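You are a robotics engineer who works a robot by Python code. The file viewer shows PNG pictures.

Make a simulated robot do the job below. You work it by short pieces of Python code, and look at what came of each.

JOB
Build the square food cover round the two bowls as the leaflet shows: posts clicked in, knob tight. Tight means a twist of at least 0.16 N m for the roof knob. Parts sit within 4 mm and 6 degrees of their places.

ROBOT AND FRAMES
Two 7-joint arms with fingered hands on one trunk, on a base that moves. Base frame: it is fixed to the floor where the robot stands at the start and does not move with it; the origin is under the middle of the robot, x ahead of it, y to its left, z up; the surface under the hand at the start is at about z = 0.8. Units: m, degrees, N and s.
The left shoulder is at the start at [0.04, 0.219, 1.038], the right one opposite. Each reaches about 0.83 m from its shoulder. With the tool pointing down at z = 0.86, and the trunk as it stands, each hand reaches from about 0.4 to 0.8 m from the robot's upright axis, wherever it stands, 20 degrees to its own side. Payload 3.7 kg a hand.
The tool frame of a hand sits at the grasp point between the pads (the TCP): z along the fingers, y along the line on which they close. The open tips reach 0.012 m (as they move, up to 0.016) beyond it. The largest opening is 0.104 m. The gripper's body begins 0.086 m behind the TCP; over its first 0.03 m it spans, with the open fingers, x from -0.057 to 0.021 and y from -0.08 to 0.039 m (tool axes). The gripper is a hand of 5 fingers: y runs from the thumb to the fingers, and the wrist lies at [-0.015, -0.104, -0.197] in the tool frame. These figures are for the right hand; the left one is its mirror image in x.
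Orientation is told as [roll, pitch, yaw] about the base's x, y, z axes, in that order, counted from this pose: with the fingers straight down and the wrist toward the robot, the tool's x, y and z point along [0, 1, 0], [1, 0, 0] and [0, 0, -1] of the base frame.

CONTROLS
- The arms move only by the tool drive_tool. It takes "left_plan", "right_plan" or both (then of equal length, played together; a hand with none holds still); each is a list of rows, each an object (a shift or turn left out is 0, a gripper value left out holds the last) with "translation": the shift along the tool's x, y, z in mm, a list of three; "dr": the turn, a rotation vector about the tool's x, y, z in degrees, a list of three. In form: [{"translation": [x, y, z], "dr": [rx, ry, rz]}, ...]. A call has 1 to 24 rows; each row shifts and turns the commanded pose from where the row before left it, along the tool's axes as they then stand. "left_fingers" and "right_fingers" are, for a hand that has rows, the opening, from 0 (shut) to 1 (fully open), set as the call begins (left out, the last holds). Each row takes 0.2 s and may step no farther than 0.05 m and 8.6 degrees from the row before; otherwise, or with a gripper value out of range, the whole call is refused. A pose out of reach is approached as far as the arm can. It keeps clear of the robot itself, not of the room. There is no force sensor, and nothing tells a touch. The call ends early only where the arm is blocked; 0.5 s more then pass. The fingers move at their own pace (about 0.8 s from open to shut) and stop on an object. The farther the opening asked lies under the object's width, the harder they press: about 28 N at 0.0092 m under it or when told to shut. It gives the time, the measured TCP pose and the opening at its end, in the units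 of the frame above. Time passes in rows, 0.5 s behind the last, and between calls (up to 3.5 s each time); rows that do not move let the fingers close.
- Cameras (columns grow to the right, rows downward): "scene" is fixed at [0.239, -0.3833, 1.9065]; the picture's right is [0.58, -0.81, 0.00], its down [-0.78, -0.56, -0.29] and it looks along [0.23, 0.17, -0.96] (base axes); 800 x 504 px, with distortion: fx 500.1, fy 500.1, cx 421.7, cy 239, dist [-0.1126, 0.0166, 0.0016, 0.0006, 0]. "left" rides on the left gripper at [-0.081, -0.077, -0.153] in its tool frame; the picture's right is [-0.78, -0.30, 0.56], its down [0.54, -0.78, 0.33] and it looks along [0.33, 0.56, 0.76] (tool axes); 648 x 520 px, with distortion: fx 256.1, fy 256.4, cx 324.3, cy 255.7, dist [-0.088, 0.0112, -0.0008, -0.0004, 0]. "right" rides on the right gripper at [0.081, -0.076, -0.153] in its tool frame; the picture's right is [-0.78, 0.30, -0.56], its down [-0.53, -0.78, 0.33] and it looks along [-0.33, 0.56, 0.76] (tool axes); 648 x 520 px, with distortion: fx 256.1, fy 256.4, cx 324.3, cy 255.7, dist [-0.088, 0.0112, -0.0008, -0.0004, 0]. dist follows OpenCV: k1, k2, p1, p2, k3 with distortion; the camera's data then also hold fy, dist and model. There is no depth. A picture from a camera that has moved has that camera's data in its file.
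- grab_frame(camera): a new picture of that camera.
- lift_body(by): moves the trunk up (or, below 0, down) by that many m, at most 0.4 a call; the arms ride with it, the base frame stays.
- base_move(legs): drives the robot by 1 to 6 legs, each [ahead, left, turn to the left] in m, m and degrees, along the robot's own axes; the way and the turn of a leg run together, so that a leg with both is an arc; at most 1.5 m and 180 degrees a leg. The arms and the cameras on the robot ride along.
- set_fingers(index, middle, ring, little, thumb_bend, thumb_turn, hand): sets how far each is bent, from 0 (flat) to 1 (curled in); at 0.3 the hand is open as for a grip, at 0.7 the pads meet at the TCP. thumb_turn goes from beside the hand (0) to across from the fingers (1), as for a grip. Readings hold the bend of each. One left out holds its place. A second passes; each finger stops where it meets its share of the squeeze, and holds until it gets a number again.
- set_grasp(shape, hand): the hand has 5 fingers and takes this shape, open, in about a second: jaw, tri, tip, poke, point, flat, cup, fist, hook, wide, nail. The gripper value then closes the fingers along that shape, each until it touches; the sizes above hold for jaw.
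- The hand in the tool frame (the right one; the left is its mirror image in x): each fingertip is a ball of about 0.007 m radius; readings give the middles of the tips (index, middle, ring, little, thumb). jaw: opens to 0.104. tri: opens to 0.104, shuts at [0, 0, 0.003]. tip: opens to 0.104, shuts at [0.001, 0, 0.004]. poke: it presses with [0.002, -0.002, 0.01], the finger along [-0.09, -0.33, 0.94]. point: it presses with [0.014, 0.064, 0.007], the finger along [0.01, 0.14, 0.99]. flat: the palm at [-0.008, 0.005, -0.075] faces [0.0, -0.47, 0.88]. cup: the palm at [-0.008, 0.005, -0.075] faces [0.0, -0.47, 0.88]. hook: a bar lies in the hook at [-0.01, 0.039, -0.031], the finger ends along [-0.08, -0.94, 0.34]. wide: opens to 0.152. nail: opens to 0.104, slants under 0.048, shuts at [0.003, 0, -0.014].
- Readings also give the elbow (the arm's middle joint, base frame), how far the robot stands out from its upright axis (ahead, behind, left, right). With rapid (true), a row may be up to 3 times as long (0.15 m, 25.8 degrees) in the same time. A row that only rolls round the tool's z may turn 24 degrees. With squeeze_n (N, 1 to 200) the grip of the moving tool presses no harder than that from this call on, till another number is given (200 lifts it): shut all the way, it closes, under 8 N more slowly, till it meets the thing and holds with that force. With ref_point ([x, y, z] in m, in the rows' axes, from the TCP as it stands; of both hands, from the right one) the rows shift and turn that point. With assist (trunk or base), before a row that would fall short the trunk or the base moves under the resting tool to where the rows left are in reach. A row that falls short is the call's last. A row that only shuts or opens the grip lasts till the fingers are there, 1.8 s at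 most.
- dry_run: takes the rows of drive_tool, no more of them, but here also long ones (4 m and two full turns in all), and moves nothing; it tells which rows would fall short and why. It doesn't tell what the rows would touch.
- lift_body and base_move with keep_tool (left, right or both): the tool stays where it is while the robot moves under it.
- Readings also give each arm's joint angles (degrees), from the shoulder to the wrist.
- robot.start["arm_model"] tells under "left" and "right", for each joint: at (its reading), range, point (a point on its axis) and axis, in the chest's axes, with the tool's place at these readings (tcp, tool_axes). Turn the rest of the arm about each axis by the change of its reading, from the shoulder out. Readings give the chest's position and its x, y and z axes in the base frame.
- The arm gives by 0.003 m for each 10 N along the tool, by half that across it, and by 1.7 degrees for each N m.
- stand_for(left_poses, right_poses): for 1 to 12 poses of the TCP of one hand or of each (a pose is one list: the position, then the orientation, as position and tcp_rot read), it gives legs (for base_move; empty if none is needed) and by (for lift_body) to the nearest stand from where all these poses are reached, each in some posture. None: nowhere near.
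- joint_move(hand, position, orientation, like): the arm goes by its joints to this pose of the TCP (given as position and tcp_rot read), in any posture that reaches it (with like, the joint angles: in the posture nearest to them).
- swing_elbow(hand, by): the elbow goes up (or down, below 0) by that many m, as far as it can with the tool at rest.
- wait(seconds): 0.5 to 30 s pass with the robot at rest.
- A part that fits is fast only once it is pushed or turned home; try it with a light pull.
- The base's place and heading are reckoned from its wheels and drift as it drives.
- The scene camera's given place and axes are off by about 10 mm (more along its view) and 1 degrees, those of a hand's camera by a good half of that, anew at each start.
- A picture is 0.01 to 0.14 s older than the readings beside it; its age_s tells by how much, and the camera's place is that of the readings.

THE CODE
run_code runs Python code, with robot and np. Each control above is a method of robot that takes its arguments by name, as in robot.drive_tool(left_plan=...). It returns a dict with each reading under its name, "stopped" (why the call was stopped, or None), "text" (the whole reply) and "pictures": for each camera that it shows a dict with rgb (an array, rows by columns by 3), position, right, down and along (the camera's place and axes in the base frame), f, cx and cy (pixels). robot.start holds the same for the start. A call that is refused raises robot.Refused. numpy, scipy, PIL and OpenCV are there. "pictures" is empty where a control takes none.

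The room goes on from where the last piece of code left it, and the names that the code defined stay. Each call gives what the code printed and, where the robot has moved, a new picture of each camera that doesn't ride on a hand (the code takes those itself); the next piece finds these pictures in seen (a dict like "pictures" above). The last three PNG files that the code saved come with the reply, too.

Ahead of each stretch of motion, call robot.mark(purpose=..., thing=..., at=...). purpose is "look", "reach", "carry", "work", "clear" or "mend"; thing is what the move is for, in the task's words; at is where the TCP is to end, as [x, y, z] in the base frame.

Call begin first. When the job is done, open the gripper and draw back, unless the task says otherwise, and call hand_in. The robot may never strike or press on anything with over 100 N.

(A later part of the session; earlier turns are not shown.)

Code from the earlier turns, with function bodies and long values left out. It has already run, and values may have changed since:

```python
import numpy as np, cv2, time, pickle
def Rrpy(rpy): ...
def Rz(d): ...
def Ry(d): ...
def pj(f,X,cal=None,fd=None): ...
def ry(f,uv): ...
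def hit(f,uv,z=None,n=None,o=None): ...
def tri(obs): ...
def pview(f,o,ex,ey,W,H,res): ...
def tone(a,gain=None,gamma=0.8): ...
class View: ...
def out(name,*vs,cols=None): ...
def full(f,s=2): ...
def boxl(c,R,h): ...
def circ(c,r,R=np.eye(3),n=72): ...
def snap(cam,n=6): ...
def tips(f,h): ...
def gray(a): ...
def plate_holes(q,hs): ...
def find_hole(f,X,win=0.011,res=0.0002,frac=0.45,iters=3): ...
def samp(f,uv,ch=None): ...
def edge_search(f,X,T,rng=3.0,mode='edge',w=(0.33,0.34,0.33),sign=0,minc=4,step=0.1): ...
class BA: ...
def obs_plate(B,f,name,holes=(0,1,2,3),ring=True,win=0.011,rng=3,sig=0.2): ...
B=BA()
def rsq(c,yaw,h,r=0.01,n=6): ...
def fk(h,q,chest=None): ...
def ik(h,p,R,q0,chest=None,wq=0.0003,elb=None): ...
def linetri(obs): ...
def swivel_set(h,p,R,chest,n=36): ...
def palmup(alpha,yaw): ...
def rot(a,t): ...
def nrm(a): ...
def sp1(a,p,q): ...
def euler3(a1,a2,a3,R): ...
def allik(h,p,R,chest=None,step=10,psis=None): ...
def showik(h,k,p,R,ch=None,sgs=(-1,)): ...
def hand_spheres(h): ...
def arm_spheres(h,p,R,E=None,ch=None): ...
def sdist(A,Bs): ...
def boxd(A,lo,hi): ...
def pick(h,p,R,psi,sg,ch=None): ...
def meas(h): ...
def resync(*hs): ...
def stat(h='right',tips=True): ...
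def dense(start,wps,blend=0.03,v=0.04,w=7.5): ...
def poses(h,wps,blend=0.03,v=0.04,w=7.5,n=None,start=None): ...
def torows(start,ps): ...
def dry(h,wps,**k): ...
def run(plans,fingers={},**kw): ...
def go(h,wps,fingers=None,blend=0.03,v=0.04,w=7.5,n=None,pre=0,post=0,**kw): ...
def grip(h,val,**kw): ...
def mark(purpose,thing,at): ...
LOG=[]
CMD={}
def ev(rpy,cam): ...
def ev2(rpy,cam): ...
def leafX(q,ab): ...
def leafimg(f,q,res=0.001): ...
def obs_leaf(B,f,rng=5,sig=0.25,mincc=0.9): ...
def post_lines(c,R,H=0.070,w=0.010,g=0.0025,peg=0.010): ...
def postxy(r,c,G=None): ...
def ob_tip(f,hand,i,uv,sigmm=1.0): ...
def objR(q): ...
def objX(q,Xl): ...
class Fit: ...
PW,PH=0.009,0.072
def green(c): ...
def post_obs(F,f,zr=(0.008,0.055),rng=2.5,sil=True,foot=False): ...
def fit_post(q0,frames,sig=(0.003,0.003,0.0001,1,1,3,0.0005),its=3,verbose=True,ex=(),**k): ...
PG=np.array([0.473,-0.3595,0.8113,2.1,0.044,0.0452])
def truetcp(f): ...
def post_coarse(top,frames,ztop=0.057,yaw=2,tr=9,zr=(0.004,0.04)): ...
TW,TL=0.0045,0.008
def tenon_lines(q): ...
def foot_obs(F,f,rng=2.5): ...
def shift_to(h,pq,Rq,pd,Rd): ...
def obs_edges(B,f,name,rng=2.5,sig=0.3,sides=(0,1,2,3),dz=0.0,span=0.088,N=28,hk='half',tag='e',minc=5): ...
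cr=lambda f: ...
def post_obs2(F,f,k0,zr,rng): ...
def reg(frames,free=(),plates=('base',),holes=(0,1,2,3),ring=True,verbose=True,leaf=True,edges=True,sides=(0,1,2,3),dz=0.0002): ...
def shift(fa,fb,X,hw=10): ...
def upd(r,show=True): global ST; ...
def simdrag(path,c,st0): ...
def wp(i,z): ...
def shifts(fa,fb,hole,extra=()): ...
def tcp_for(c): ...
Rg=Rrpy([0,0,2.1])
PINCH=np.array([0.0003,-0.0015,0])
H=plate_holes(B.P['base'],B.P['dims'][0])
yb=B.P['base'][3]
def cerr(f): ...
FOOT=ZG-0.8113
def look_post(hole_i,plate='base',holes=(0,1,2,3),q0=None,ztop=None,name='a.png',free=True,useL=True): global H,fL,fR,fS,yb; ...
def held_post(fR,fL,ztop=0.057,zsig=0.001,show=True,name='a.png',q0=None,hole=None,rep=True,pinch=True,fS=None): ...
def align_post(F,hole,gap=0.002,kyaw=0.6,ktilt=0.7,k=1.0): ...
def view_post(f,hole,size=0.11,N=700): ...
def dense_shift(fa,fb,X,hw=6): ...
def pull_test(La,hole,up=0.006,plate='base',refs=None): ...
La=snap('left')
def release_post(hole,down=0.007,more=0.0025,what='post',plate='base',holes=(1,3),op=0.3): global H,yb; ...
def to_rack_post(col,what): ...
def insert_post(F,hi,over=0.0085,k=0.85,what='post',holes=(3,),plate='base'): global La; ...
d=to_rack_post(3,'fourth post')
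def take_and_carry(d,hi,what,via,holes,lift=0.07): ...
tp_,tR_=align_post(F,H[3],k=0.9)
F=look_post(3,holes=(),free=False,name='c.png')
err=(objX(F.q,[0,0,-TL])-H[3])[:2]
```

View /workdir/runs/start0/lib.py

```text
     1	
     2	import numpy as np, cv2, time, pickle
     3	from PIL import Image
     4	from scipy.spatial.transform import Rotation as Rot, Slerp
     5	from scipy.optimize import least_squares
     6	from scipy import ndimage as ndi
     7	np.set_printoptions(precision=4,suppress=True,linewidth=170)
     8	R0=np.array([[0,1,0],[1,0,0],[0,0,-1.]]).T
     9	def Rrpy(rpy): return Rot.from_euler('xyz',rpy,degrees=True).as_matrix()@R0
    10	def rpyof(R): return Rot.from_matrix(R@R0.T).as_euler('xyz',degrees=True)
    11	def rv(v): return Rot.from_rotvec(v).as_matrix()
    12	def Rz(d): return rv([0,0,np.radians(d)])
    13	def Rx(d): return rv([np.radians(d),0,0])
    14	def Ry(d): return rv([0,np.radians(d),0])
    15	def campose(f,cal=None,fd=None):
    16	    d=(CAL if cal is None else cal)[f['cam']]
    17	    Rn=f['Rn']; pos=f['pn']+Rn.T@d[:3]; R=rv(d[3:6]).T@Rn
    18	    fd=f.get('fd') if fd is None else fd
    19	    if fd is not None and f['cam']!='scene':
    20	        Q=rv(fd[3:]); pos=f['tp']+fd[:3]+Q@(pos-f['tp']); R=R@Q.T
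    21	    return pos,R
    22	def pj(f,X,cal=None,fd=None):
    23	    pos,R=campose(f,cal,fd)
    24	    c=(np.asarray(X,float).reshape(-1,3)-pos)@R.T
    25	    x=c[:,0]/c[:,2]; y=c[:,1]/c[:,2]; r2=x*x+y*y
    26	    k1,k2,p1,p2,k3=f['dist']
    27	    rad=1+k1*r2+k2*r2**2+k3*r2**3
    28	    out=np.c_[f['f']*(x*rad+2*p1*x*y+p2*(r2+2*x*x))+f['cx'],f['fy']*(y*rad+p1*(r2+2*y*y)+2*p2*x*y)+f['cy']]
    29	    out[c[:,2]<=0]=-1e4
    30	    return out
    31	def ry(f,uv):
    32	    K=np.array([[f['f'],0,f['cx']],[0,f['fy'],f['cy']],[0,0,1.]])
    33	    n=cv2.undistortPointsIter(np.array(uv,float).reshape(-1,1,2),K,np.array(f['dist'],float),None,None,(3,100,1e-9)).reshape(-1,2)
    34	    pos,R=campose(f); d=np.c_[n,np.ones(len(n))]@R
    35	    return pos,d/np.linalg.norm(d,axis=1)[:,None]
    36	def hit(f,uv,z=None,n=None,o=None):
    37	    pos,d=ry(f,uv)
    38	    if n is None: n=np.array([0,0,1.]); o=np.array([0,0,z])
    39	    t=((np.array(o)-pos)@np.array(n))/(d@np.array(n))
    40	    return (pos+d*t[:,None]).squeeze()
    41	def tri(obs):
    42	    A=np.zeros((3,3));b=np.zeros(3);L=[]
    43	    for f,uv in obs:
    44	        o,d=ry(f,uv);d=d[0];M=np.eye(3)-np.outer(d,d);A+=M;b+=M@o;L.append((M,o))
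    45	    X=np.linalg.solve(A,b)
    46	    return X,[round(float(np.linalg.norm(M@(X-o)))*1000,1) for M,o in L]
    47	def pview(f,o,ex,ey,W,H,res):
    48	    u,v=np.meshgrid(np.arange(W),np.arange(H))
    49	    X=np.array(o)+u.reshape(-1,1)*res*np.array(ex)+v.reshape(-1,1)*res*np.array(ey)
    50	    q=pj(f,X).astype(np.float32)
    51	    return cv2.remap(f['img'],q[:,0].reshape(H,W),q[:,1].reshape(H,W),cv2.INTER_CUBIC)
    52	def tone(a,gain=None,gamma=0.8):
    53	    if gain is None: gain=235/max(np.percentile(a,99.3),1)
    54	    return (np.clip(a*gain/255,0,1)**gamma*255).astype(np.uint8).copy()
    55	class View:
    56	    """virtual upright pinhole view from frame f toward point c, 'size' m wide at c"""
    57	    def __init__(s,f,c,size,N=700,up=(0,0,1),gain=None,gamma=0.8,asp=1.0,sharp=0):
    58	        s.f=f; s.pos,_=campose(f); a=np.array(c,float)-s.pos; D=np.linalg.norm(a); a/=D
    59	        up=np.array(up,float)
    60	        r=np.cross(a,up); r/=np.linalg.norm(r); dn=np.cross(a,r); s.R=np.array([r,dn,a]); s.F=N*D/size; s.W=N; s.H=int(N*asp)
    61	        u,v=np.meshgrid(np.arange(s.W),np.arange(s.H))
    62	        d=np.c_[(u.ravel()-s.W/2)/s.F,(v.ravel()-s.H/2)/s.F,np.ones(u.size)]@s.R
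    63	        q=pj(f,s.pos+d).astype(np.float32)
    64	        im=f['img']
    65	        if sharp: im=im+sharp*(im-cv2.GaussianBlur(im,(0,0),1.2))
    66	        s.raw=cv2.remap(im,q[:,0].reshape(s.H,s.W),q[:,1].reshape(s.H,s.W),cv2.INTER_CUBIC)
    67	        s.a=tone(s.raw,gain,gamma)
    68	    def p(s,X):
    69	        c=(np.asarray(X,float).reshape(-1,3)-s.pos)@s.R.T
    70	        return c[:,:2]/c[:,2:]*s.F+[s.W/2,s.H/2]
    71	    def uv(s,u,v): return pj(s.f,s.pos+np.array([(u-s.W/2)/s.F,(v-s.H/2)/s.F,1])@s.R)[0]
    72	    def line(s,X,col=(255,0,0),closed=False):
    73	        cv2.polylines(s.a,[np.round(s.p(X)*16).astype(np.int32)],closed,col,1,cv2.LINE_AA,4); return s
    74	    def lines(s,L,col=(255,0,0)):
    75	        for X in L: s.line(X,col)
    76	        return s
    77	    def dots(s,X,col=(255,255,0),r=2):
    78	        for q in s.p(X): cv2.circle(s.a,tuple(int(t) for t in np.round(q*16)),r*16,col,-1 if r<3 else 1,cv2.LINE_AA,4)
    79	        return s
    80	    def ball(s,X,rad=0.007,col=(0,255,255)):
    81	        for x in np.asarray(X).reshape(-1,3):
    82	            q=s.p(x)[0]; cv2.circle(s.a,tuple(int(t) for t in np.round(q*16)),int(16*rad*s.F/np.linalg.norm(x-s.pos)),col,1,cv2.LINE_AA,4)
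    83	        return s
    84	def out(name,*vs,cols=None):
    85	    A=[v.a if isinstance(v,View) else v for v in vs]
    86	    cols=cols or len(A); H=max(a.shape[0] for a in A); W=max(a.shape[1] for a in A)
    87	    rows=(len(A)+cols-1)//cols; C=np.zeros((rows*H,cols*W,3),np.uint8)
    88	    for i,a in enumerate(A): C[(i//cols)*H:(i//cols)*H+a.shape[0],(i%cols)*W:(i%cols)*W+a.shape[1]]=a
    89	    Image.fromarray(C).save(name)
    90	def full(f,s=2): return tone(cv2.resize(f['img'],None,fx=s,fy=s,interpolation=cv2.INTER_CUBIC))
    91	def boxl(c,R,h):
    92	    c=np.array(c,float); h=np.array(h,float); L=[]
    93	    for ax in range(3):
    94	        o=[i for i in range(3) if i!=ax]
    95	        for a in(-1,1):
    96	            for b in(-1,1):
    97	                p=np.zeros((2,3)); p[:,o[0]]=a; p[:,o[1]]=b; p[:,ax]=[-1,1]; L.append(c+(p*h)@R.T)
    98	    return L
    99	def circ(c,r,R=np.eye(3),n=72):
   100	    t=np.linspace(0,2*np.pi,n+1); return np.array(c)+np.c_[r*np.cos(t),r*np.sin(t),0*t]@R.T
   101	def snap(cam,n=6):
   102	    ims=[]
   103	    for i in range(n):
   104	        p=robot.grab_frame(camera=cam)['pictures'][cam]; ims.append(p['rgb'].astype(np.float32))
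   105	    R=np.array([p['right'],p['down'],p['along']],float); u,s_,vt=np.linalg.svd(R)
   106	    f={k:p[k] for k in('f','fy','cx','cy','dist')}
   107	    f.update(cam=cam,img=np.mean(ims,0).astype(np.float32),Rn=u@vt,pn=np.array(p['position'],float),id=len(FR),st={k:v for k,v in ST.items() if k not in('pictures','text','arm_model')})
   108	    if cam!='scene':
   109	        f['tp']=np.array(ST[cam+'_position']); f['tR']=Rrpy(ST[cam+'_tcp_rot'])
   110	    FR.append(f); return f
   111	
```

```python
import os, inspect, time
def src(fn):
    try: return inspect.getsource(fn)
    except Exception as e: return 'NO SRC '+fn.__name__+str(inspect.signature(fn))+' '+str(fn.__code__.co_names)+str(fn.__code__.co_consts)
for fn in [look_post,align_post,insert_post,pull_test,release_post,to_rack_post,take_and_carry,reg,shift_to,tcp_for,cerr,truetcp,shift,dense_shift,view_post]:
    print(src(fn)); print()
```

```text
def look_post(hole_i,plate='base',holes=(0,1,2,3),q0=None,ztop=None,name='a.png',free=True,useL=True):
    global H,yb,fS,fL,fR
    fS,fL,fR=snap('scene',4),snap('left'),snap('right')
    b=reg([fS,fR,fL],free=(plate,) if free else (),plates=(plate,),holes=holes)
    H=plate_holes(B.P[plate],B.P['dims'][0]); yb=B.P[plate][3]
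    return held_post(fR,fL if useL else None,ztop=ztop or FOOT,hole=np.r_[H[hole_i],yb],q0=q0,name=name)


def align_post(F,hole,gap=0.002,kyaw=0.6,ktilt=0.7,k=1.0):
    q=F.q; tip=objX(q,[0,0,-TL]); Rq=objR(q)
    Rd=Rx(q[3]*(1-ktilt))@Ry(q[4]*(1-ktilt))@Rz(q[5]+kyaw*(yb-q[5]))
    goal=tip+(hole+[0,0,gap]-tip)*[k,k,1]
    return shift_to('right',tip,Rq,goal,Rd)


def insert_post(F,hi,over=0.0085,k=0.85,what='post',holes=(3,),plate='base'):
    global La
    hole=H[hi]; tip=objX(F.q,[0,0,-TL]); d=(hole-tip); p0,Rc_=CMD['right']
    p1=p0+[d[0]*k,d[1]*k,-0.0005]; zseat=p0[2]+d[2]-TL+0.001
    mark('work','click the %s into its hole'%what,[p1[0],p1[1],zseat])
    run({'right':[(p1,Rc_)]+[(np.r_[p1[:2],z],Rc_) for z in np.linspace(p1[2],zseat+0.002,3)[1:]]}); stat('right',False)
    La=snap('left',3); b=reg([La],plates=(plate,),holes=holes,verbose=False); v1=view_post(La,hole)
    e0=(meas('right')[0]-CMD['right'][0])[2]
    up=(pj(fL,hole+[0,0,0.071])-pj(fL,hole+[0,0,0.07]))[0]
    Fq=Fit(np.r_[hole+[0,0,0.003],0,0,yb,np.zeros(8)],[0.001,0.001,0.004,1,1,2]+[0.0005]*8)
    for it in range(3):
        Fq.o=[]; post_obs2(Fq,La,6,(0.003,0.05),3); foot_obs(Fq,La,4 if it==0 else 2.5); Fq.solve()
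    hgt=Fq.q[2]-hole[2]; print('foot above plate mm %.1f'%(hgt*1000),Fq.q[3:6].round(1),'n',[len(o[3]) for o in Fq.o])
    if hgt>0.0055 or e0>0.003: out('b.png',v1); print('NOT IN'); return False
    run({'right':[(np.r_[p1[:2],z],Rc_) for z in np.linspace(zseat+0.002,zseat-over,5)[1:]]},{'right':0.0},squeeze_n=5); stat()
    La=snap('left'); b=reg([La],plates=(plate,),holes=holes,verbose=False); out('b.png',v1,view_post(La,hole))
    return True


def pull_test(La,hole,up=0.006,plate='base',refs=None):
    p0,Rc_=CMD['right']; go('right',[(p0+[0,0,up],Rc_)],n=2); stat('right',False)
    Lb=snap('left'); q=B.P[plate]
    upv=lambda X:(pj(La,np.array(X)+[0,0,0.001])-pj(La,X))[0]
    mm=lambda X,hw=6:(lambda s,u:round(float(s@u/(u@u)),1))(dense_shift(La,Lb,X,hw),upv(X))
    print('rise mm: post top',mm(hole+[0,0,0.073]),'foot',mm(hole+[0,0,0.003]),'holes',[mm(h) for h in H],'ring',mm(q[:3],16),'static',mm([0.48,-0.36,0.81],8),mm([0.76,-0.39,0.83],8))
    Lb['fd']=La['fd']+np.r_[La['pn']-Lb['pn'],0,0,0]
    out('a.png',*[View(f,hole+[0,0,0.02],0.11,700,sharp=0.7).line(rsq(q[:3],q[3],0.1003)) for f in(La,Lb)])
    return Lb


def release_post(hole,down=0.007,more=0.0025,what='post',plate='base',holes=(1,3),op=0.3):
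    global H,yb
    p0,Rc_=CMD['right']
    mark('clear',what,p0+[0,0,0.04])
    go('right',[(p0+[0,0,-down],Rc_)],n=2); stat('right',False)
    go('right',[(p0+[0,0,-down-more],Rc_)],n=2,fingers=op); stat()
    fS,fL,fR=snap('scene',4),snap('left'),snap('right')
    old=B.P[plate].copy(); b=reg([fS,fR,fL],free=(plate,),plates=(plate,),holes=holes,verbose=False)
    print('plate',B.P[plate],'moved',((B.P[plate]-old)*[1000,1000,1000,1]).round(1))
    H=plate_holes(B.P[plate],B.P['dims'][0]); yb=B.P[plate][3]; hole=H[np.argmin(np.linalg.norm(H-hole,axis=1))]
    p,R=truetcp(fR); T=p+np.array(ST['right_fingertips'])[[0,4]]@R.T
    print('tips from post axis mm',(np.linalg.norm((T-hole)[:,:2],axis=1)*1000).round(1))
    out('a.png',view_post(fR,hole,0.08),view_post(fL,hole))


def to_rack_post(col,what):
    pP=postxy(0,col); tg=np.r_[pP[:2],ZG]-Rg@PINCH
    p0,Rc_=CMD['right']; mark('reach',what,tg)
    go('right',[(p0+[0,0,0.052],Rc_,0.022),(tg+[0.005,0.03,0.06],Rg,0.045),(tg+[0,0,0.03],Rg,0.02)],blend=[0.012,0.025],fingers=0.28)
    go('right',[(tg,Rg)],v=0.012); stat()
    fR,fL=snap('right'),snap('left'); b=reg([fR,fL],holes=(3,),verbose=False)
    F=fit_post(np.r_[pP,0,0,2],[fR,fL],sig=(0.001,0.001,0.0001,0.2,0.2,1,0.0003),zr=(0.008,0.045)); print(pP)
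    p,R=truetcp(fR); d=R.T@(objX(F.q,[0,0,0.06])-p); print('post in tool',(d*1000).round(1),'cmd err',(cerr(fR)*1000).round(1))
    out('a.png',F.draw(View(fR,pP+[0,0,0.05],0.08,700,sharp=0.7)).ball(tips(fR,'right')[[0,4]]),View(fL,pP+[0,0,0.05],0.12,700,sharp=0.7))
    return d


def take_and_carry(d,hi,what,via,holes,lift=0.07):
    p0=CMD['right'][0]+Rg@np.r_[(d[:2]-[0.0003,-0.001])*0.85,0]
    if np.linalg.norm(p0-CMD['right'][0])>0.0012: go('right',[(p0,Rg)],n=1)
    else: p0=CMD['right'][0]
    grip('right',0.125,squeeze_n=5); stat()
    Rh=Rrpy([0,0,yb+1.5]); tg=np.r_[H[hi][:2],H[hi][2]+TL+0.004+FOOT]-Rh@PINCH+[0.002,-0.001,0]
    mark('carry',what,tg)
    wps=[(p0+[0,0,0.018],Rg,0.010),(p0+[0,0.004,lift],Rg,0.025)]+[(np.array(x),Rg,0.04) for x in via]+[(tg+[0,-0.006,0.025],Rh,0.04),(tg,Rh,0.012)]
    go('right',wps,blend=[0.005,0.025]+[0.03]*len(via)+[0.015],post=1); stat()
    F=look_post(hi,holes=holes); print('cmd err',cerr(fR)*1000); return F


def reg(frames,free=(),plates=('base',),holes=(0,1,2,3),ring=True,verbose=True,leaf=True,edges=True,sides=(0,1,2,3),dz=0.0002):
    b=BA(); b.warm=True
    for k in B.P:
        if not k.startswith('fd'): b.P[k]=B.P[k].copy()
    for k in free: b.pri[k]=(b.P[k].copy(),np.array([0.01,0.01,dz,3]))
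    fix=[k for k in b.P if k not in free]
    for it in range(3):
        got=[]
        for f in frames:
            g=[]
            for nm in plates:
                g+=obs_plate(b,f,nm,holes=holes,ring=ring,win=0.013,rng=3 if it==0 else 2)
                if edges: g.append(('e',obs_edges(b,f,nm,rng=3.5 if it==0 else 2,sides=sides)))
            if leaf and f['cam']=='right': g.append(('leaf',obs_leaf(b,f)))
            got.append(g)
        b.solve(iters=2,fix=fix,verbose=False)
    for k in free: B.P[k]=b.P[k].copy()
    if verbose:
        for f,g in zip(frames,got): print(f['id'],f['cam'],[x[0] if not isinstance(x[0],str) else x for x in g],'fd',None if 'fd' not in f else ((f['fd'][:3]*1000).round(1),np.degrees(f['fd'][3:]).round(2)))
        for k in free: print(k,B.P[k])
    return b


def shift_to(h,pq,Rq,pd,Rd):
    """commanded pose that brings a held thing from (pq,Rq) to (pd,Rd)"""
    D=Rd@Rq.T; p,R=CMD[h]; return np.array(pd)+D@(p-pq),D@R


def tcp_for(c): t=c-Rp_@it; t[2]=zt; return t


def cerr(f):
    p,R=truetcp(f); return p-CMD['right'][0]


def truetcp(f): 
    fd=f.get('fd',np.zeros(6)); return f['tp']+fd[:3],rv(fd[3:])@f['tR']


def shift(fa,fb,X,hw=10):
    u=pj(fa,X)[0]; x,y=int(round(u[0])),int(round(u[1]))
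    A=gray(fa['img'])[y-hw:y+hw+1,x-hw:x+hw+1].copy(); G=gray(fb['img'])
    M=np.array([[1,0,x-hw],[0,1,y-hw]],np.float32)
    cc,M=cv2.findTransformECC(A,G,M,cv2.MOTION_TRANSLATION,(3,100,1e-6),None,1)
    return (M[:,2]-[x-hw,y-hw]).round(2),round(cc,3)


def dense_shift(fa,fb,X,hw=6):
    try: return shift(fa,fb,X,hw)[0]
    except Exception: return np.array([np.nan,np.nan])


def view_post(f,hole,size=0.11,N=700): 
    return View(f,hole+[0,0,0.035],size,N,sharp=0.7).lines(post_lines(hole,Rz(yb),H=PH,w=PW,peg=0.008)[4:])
at 97 s; pictures: none, as the robot has not moved
```

```python
print(F.q[:6], H, yb, FOOT)
F=look_post(3,holes=(),q0=F.q[:6])
stat()
out('b.png',full(fS,1.6))
out('c.png',full(fL,1.5),full(fR,1.5))
```

```text
[ 0.4848 -0.2832  0.828   0.1004  1.062   3.8785] [[ 0.6435 -0.0945  0.8181]
 [ 0.6575 -0.2678  0.8181]
 [ 0.4702 -0.1085  0.8181]
 [ 0.4842 -0.2818  0.8181]] 4.623052435075578 0.06320000000000003
102 scene [('ring', 36), ('e', 42)] fd None
104 right [('ring', 36), ('e', 88), ('leaf', 1)] fd (array([-1.3, -0.2, -0.1]), array([ 0.01,  0.09, -0.01]))
103 left [('ring', 32), ('e', 63)] fd (array([-0.7,  0.9, -0.8]), array([0.02, 0.01, 0.03]))
base [ 0.5639 -0.1881  0.8181  4.6242]
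post foot [ 0.485  -0.2833  0.8281] [0.1 1.  3.6] sd [0.19 0.18 0.39] [0.4 0.4 0.7] dw [ 0.2 -0.2  0.  -0.2 -0.3 -0.4 -0.5 -1. ]
   rg-1+0 n13 -0.16±0.17 | rg+0+1 n13 -0.11±0.06 | rs+1 n8 0.30±0.12 | rs-1 n14 0.19±0.17 | rf-1+0 n6 -0.20±0.15 | rf+0+1 n6 0.22±0.08 | lg+0+1 n14 0.49±0.12 | ls+1 n14 -0.31±0.17 | ls-1 n14 -0.13±0.06 | lf+0+1 n5 -0.11±0.30
   pinch in post mm [-2.3 -0.8 60.8] foot in tool [ 0.6  0.2 64. ]
   tenon - hole mm [ 0.6  -1.53  1.93] yaw -1.0
right t=97.3 [ 0.4849 -0.2842  0.8921] [0.3, -1.3, 6.6] err mm [-0.  -0.3  0.3] deg [-0.04  0.09 -0.22] gap 0.0153 elb [0.1373, -0.472, 1.0507] q [14, 69, -18, 124, 51, -66, 34] chest [0.0508, 0.0394, 1.1622]
   bend [0.65, 0.97, 0.99, 1.0, 0.65, 1.0] tips [[0.3, 12.7, 4.5], [-8.0, -3.5, -52.8], [-24.3, -5.7, -61.7], [-38.0, -7.0, -66.7], [-0.4, -12.5, 1.9]]
at 97 s; pictures: a.png, b.png, c.png
```

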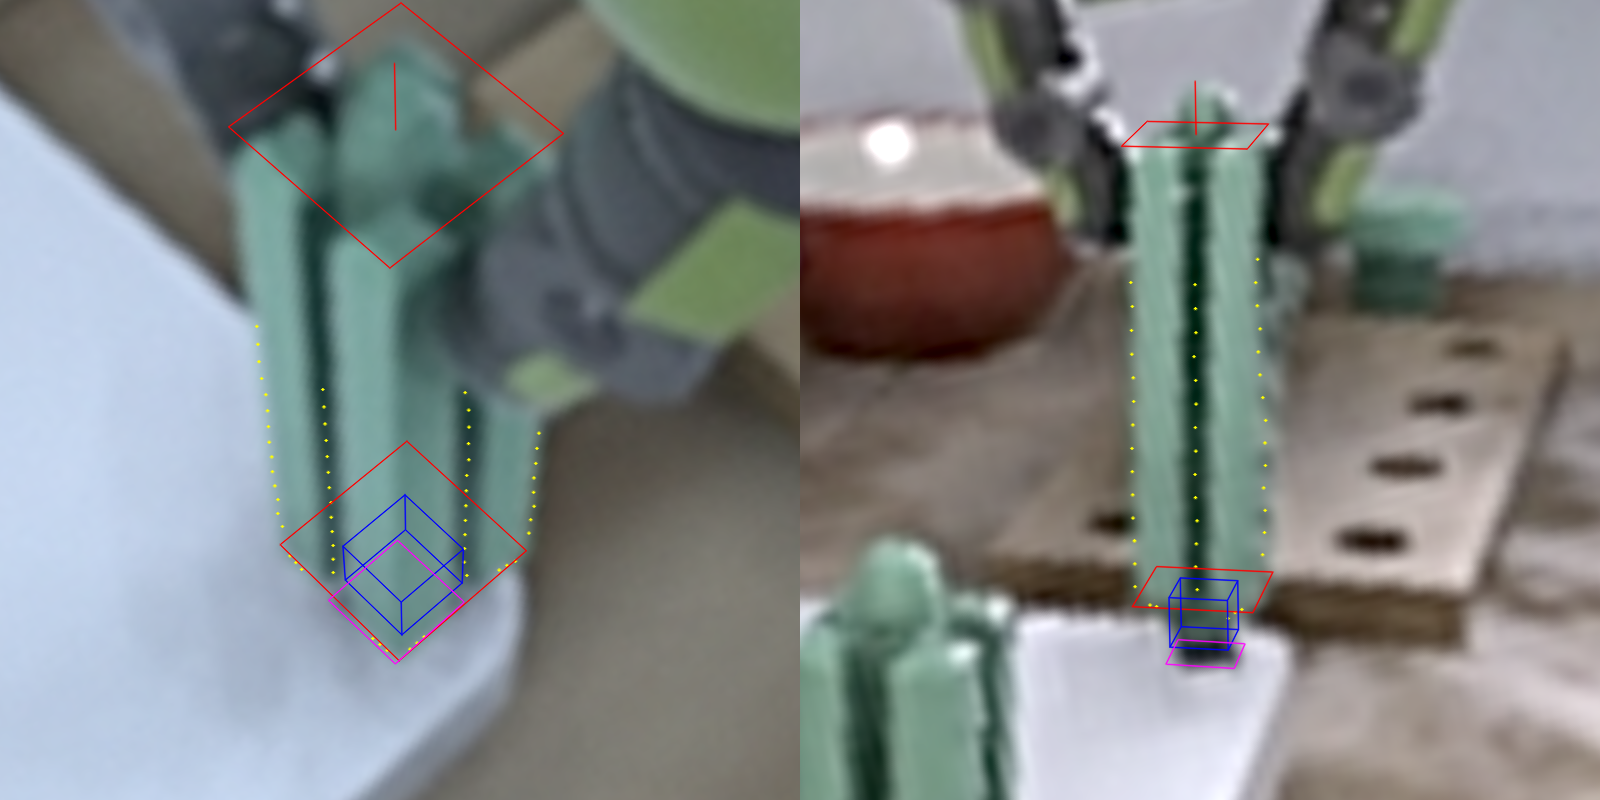

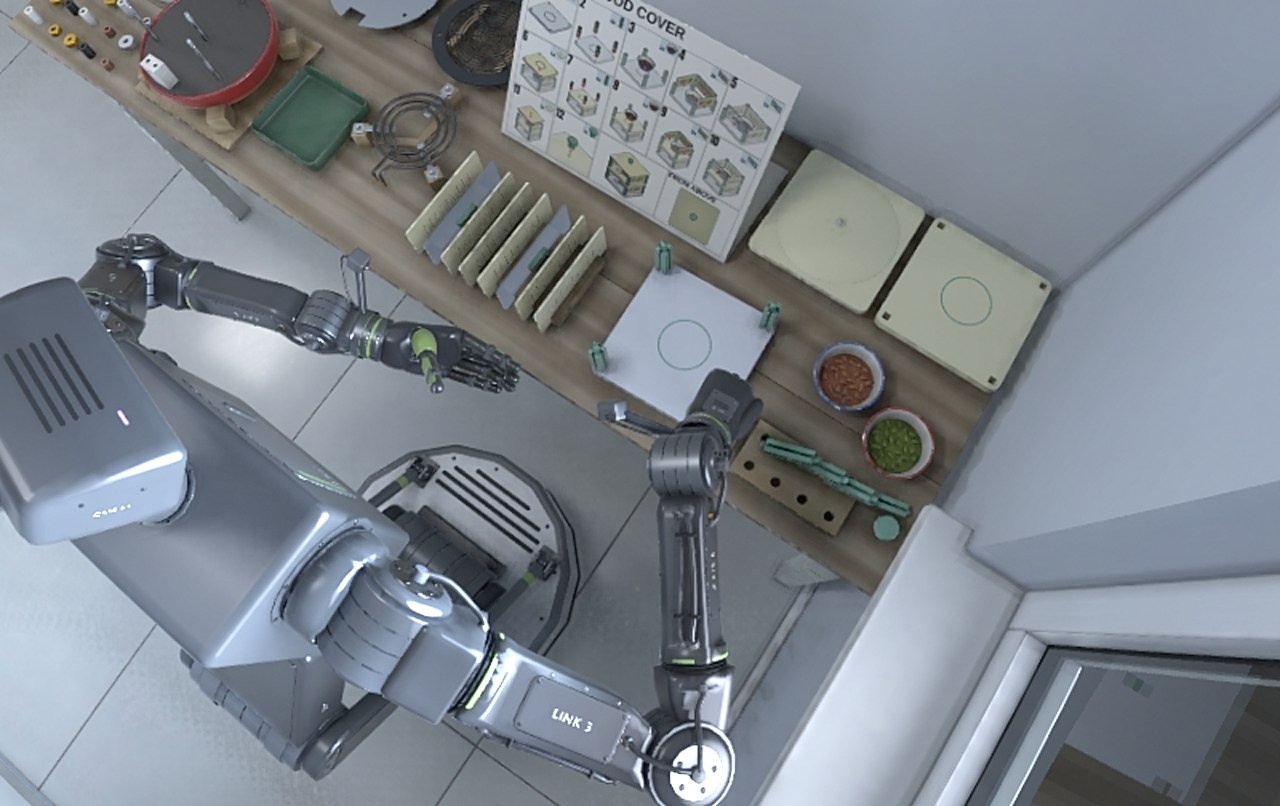

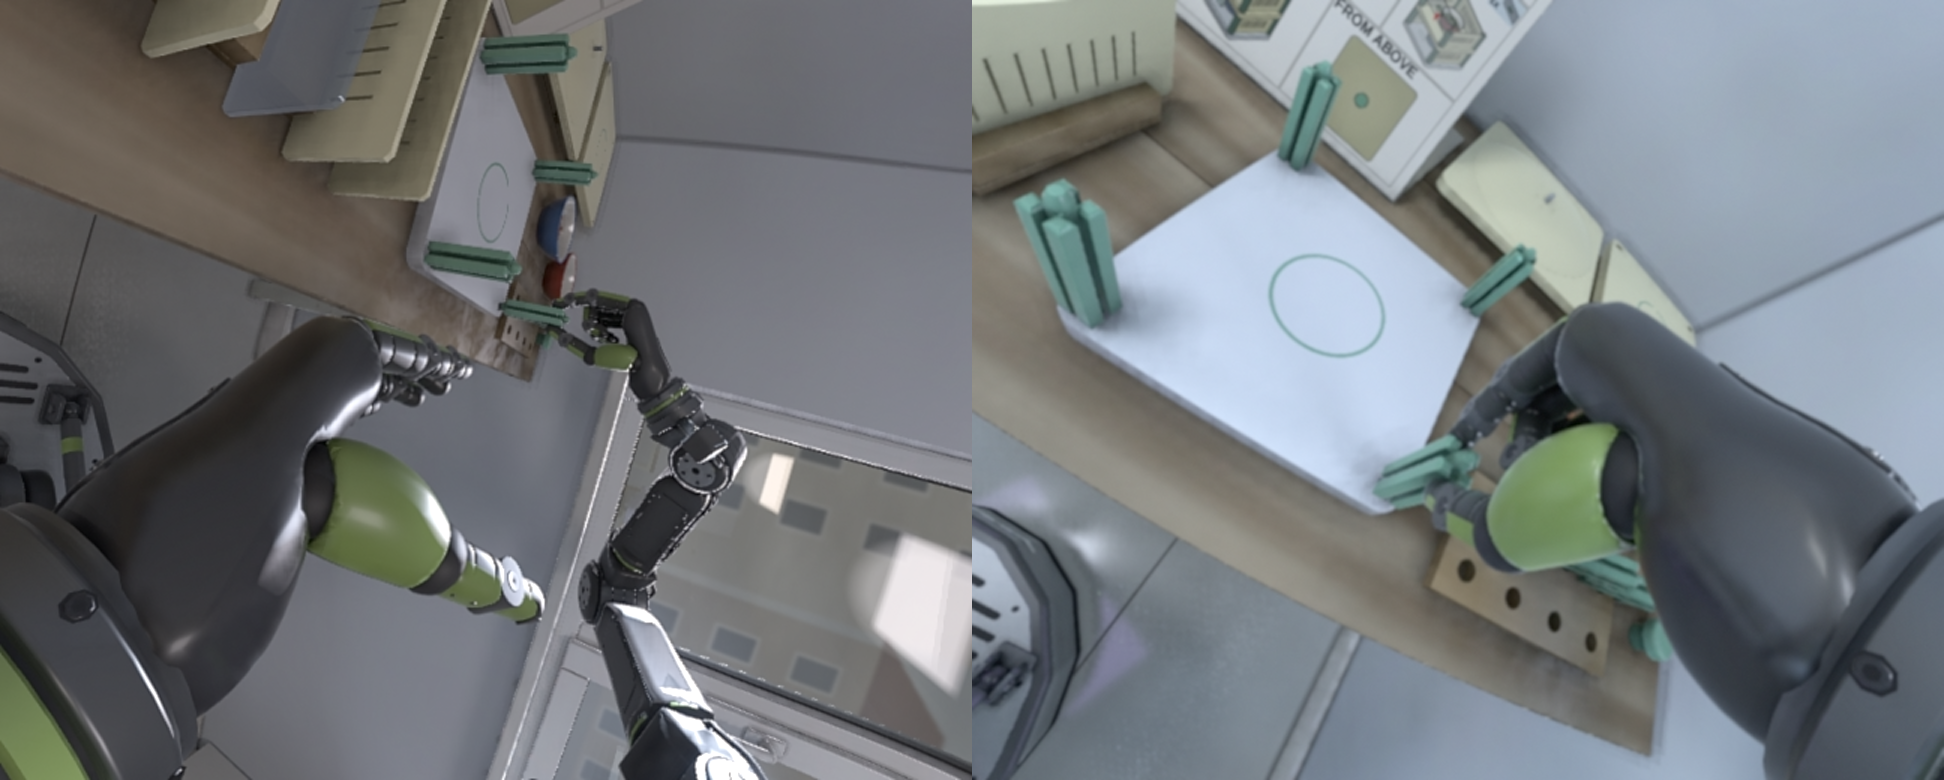

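```python
okk=insert_post(F,3,what='fourth post',holes=(),over=0.009,k=0.8); print(okk)
```

```text
right t=98.4 [ 0.484  -0.2805  0.8851] [0.4, -1.4, 6.5] err mm [-0.4  2.2  0.2] deg [ 0.07 -0.   -0.32] gap 0.0153 elb [0.1379, -0.4728, 1.0467] q [13, 68, -18, 123, 49, -65, 34] chest [0.0509, 0.0395, 1.1622]
foot above plate mm 2.4 [-0.2  0.7  7.8] n [14, 14, 12, 1]
right t=99.7 [ 0.4847 -0.2818  0.8762] [0.3, -1.5, 6.6] err mm [0.3 0.9 2.3] deg [-0.02 -0.11 -0.22] gap 0.0138 elb [0.1357, -0.471, 1.0429] q [12, 68, -19, 123, 48, -64, 34] chest [0.0509, 0.0376, 1.1621]
   bend [0.65, 0.98, 0.99, 1.0, 0.65, 1.0] tips [[0.3, 12.7, 4.5], [-7.4, -3.0, -54.4], [-25.4, -5.8, -61.8], [-35.5, -7.8, -66.5], [0.3, -13.2, 3.9]]
True
at 100 s; pictures: scene, b.png
```

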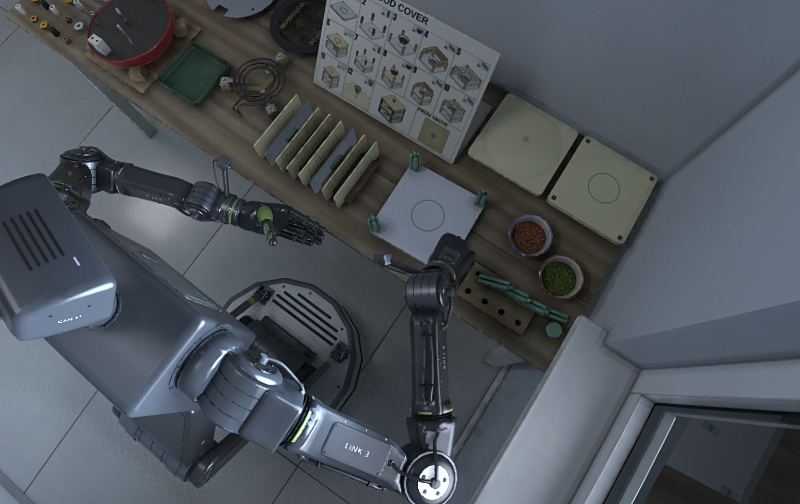

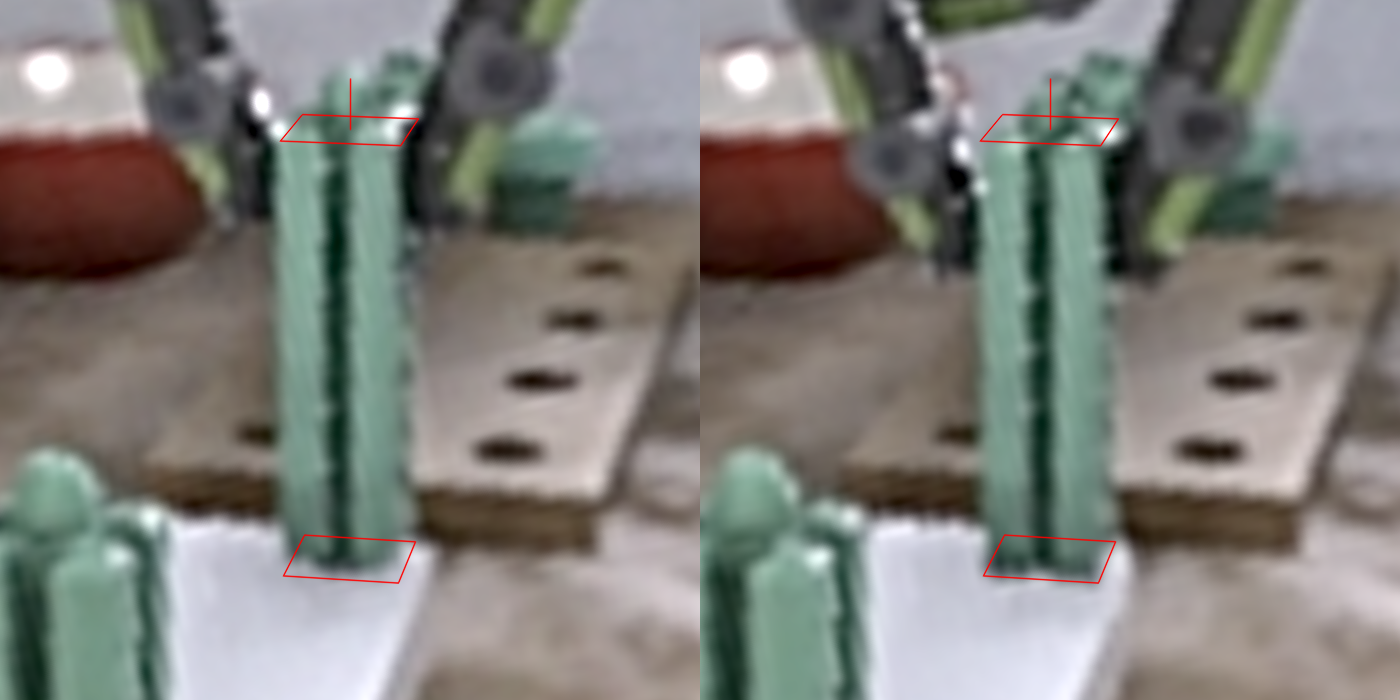

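```python
fL=La; fR=snap('right'); fS=snap('scene',4); b=reg([fS,fR,fL],free=('base',),holes=())
H=plate_holes(B.P['base'],B.P['dims'][0]); yb=B.P['base'][3]
for i in (3,2,0,1):
    Fq=Fit(np.r_[H[i]+[0,0,0.001],0,0,yb,np.zeros(8)],[0.001,0.001,0.004,1,1,2]+[0.0005]*8)
    for it in range(3):
        Fq.o=[]
        for k,f in enumerate((fL,fR)): post_obs2(Fq,f,6+4*k,(0.003,0.04),3); foot_obs(Fq,f,4 if it==0 else 2.5)
        Fq.solve()
    print(i,((Fq.q[:3]-H[i])*1000).round(2),Fq.q[3:6].round(1),(Fq.sd[:3]*1000).round(2))
out('a.png',*[View(fL,H[i]+[0,0,0.035],0.11,600,sharp=0.7).lines(post_lines(H[i],Rz(yb),H=PH,w=PW,peg=0.008)[4:]) for i in(3,1,2)])
out('b.png',view_post(fR,H[3],0.08,800))
for l in LOG[-40:]:
    if 'right_position' in l: print(l['clock'],l['right_position'],l['right_finger_gap'])
```

```text
108 scene [('ring', 36), ('e', 42)] fd None
107 right [('ring', 36), ('e', 87), ('leaf', 0)] fd (array([-0.3,  1. ,  0.3]), array([ 0.04,  0.06, -0.01]))
106 left [('ring', 31), ('e', 63)] fd (array([-0.7,  0.8, -0.7]), array([0.04, 0.01, 0.03]))
base [ 0.5639 -0.1882  0.8181  4.6214]
3 [ 0.25 -0.56  0.86] [0.1 0.6 3.7] [0.28 0.25 0.83]
2 [0.01 0.09 1.28] [ 0.2 -0.6 -0. ] [0.14 0.26 0.3 ]
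0 [ 0.43 -0.29  1.02] [ 0.1 -0.1  3.4] [0.24 0.24 0.24]
1 [-0.49  0.27  2.24] [-0.2  0.1  2.8] [0.39 0.21 0.34]
41.2 [0.4851, -0.1111, 0.88] 0.0115
42.4 [0.4845, -0.1119, 0.8727] 0.0095
43.3 [0.4833, -0.111, 0.8783] 0.0089
43.9 [0.4836, -0.1109, 0.8738] 0.0089
45.2 [0.484, -0.1111, 0.8737] 0.0163
46.3 [0.485, -0.1106, 0.8733] 0.034
47.9 [0.4783, -0.111, 0.8839] 0.0312
51.7 [0.5563, -0.3001, 0.8182] 0.0318
52.8 [0.565, -0.2897, 0.8193] 0.0327
55.8 [0.4748, -0.4016, 0.9055] 0.0275
57.1 [0.478, -0.406, 0.8737] 0.0275
57.6 [0.4771, -0.4042, 0.8745] 0.0275
58.9 [0.4773, -0.4042, 0.8745] 0.0148
63.4 [0.6412, -0.0925, 0.8938] 0.0103
64.3 [0.6422, -0.0924, 0.8924] 0.009
65.8 [0.6454, -0.094, 0.88] 0.0081
66.5 [0.6434, -0.0945, 0.8836] 0.008
68.0 [0.6446, -0.0934, 0.8774] 0.0095
68.9 [0.6447, -0.0934, 0.8797] 0.0078
69.7 [0.6447, -0.0921, 0.878] 0.0082
70.6 [0.6443, -0.0942, 0.8735] 0.029
74.9 [0.4774, -0.4459, 0.9056] 0.0301
76.1 [0.4757, -0.4469, 0.8749] 0.0301
76.6 [0.4805, -0.4467, 0.8737] 0.0301
77.9 [0.4804, -0.4466, 0.8736] 0.0136
81.6 [0.6533, -0.2668, 0.8946] 0.009
82.5 [0.6577, -0.2673, 0.8924] 0.009
83.4 [0.657, -0.2688, 0.8839] 0.009
84.7 [0.6584, -0.2675, 0.8778] 0.0082
85.6 [0.6592, -0.2676, 0.8805] 0.007
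86.3 [0.6575, -0.2681, 0.8857] 0.007
87.2 [0.6578, -0.2691, 0.8787] 0.0066
88.1 [0.658, -0.2689, 0.8728] 0.0306
91.4 [0.4803, -0.49, 0.9049] 0.0309
92.7 [0.4792, -0.4893, 0.8753] 0.0309
94.0 [0.4791, -0.4895, 0.8749] 0.0177
96.7 [0.4871, -0.281, 0.8929] 0.0153
97.3 [0.4849, -0.2842, 0.8921] 0.0153
98.4 [0.484, -0.2805, 0.8851] 0.0153
99.7 [0.4847, -0.2818, 0.8762] 0.0138
at 100 s; pictures: a.png, b.png
```

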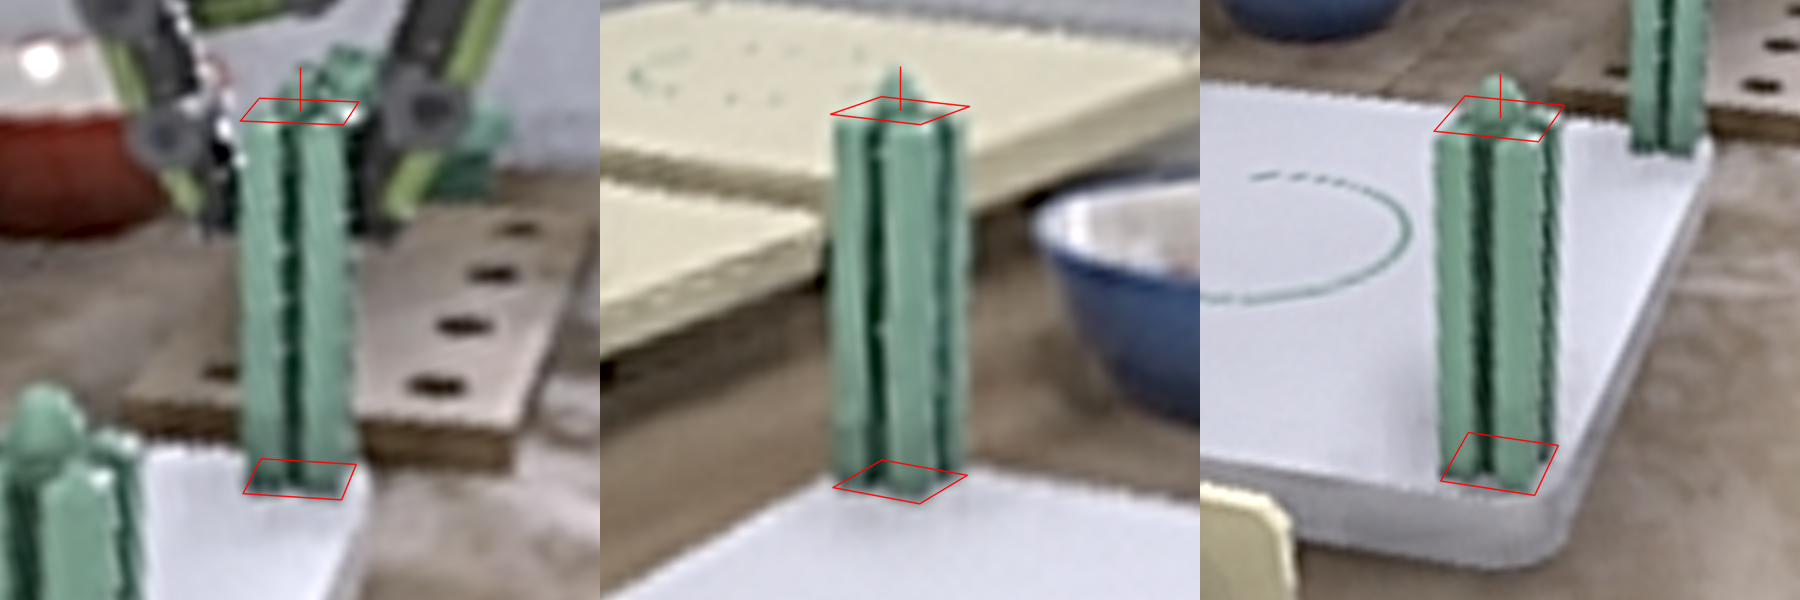

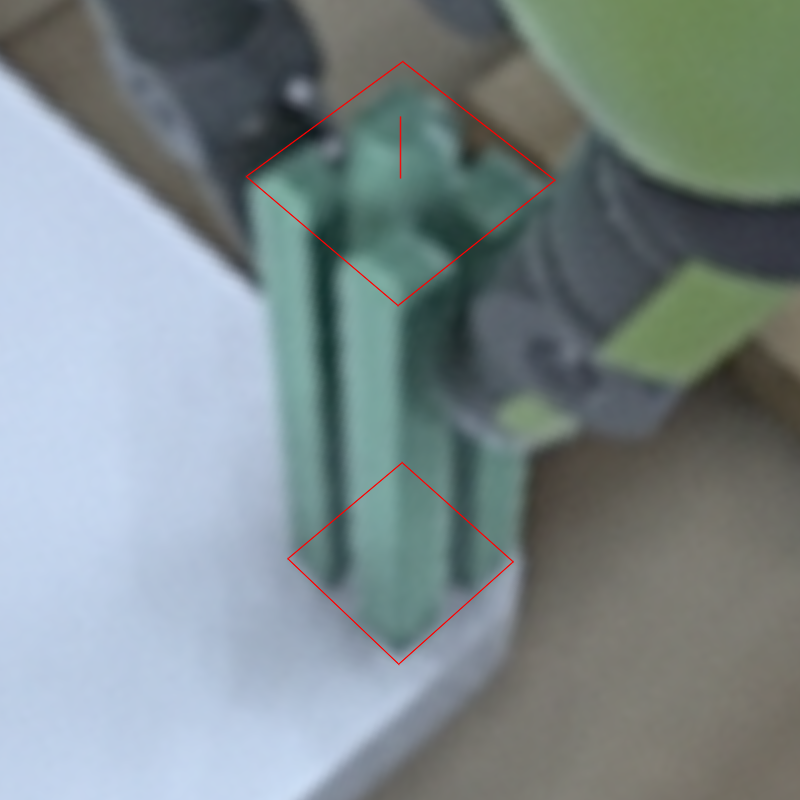

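```python
p0,Rc_=CMD['right']
mark('work','click the fourth post into its hole',p0+[0,0,-0.005])
run({'right':[(p0,Rc_)]*2+[(p0+[0,0,-z],Rc_) for z in (0.002,0.004,0.0055)]},{'right':0.0},squeeze_n=9); stat()
La0=La; La=snap('left'); b=reg([La],holes=(),verbose=False)
upv=lambda X:(pj(La,np.array(X)+[0,0,0.001])-pj(La,X))[0]
mm=lambda X,hw=6:(lambda s,u:round(float(s@u/(u@u)),1))(dense_shift(La0,La,X,hw),upv(X))
print('foot moved',mm(H[3]+[0,0,0.003]),'ring',mm(B.P['base'][:3],16))
out('b.png',view_post(La0,H[3]),view_post(La,H[3]))
```

```text
right t=101.0 [ 0.4841 -0.2821  0.8742] [0.2, -1.7, 6.6] err mm [-0.3  0.6  5.8] deg [-0.09 -0.32 -0.22] gap 0.01 elb [0.1336, -0.4724, 1.0457] q [11, 68, -19, 123, 48, -63, 34] chest [0.0498, 0.0389, 1.1624]
   bend [0.7, 1.0, 1.0, 1.0, 0.67, 1.0] tips [[0.8, 9.4, 2.6], [-8.7, -1.8, -58.2], [-25.1, -3.7, -65.0], [-37.1, -6.0, -69.8], [-0.8, -11.0, 1.3]]
foot moved -0.3 ring -0.3
at 101 s; pictures: scene, b.png
```

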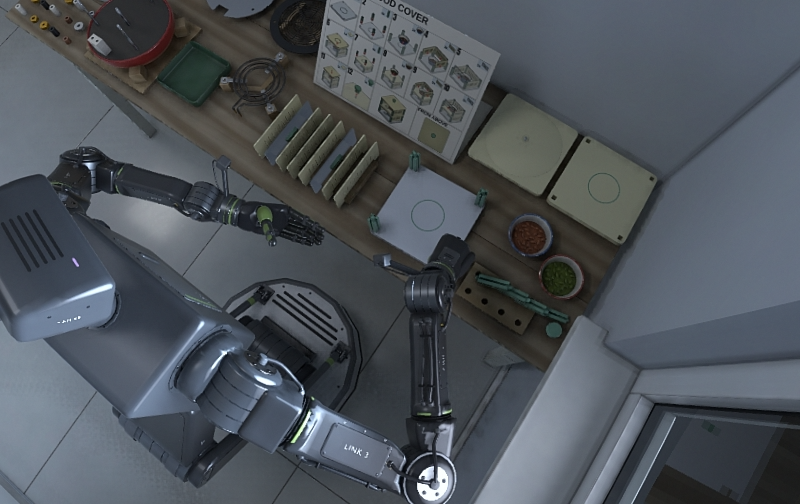

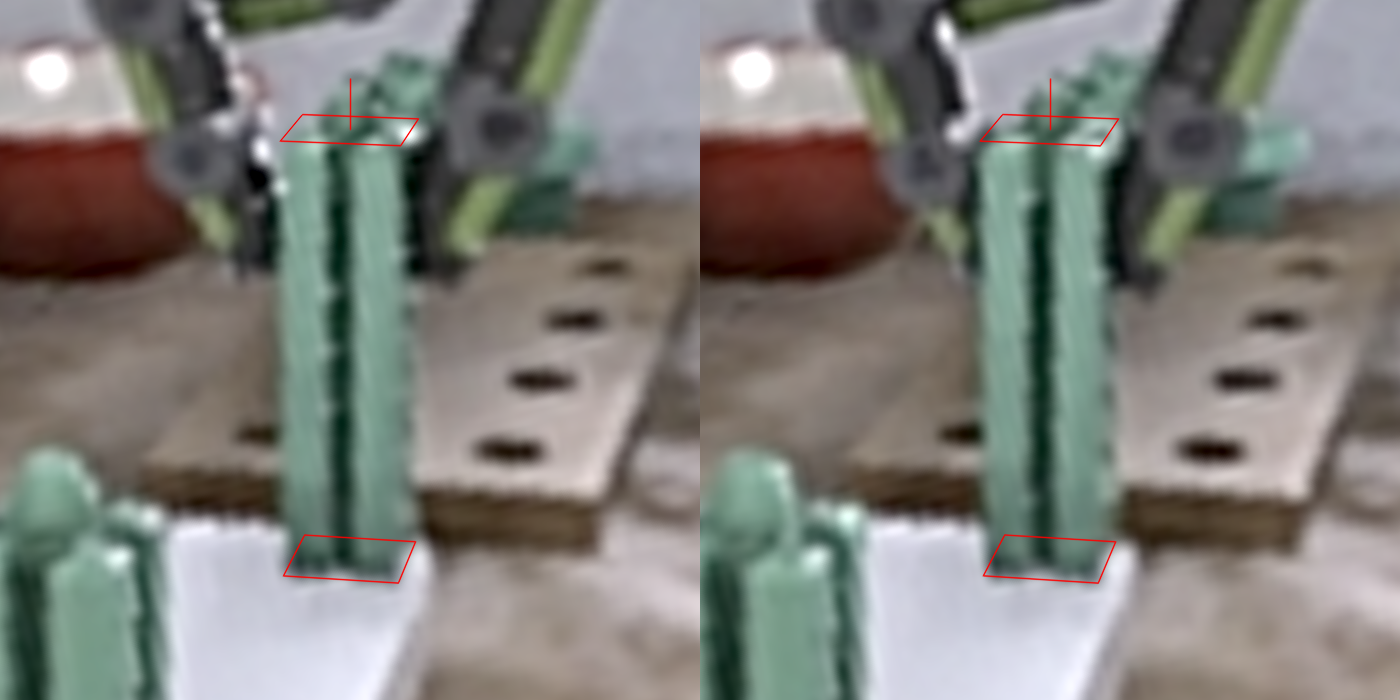

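```python
Lb=pull_test(La,H[3],up=0.0058+0.0055)
```

```text
right t=101.8 [ 0.4834 -0.2825  0.8772] [0.3, -1.0, 6.4] err mm [-1.   0.2 -2.5] deg [-0.08  0.38 -0.42] gap 0.0091 elb [0.1361, -0.4687, 1.0443] q [12, 68, -19, 123, 49, -65, 34] chest [0.051, 0.0378, 1.1621]
rise mm: post top 1.0 foot 1.4 holes [0.1, 1.5, 0.6, 1.5] ring 0.8 static 0.5 0.7
at 102 s; pictures: scene, a.png
```

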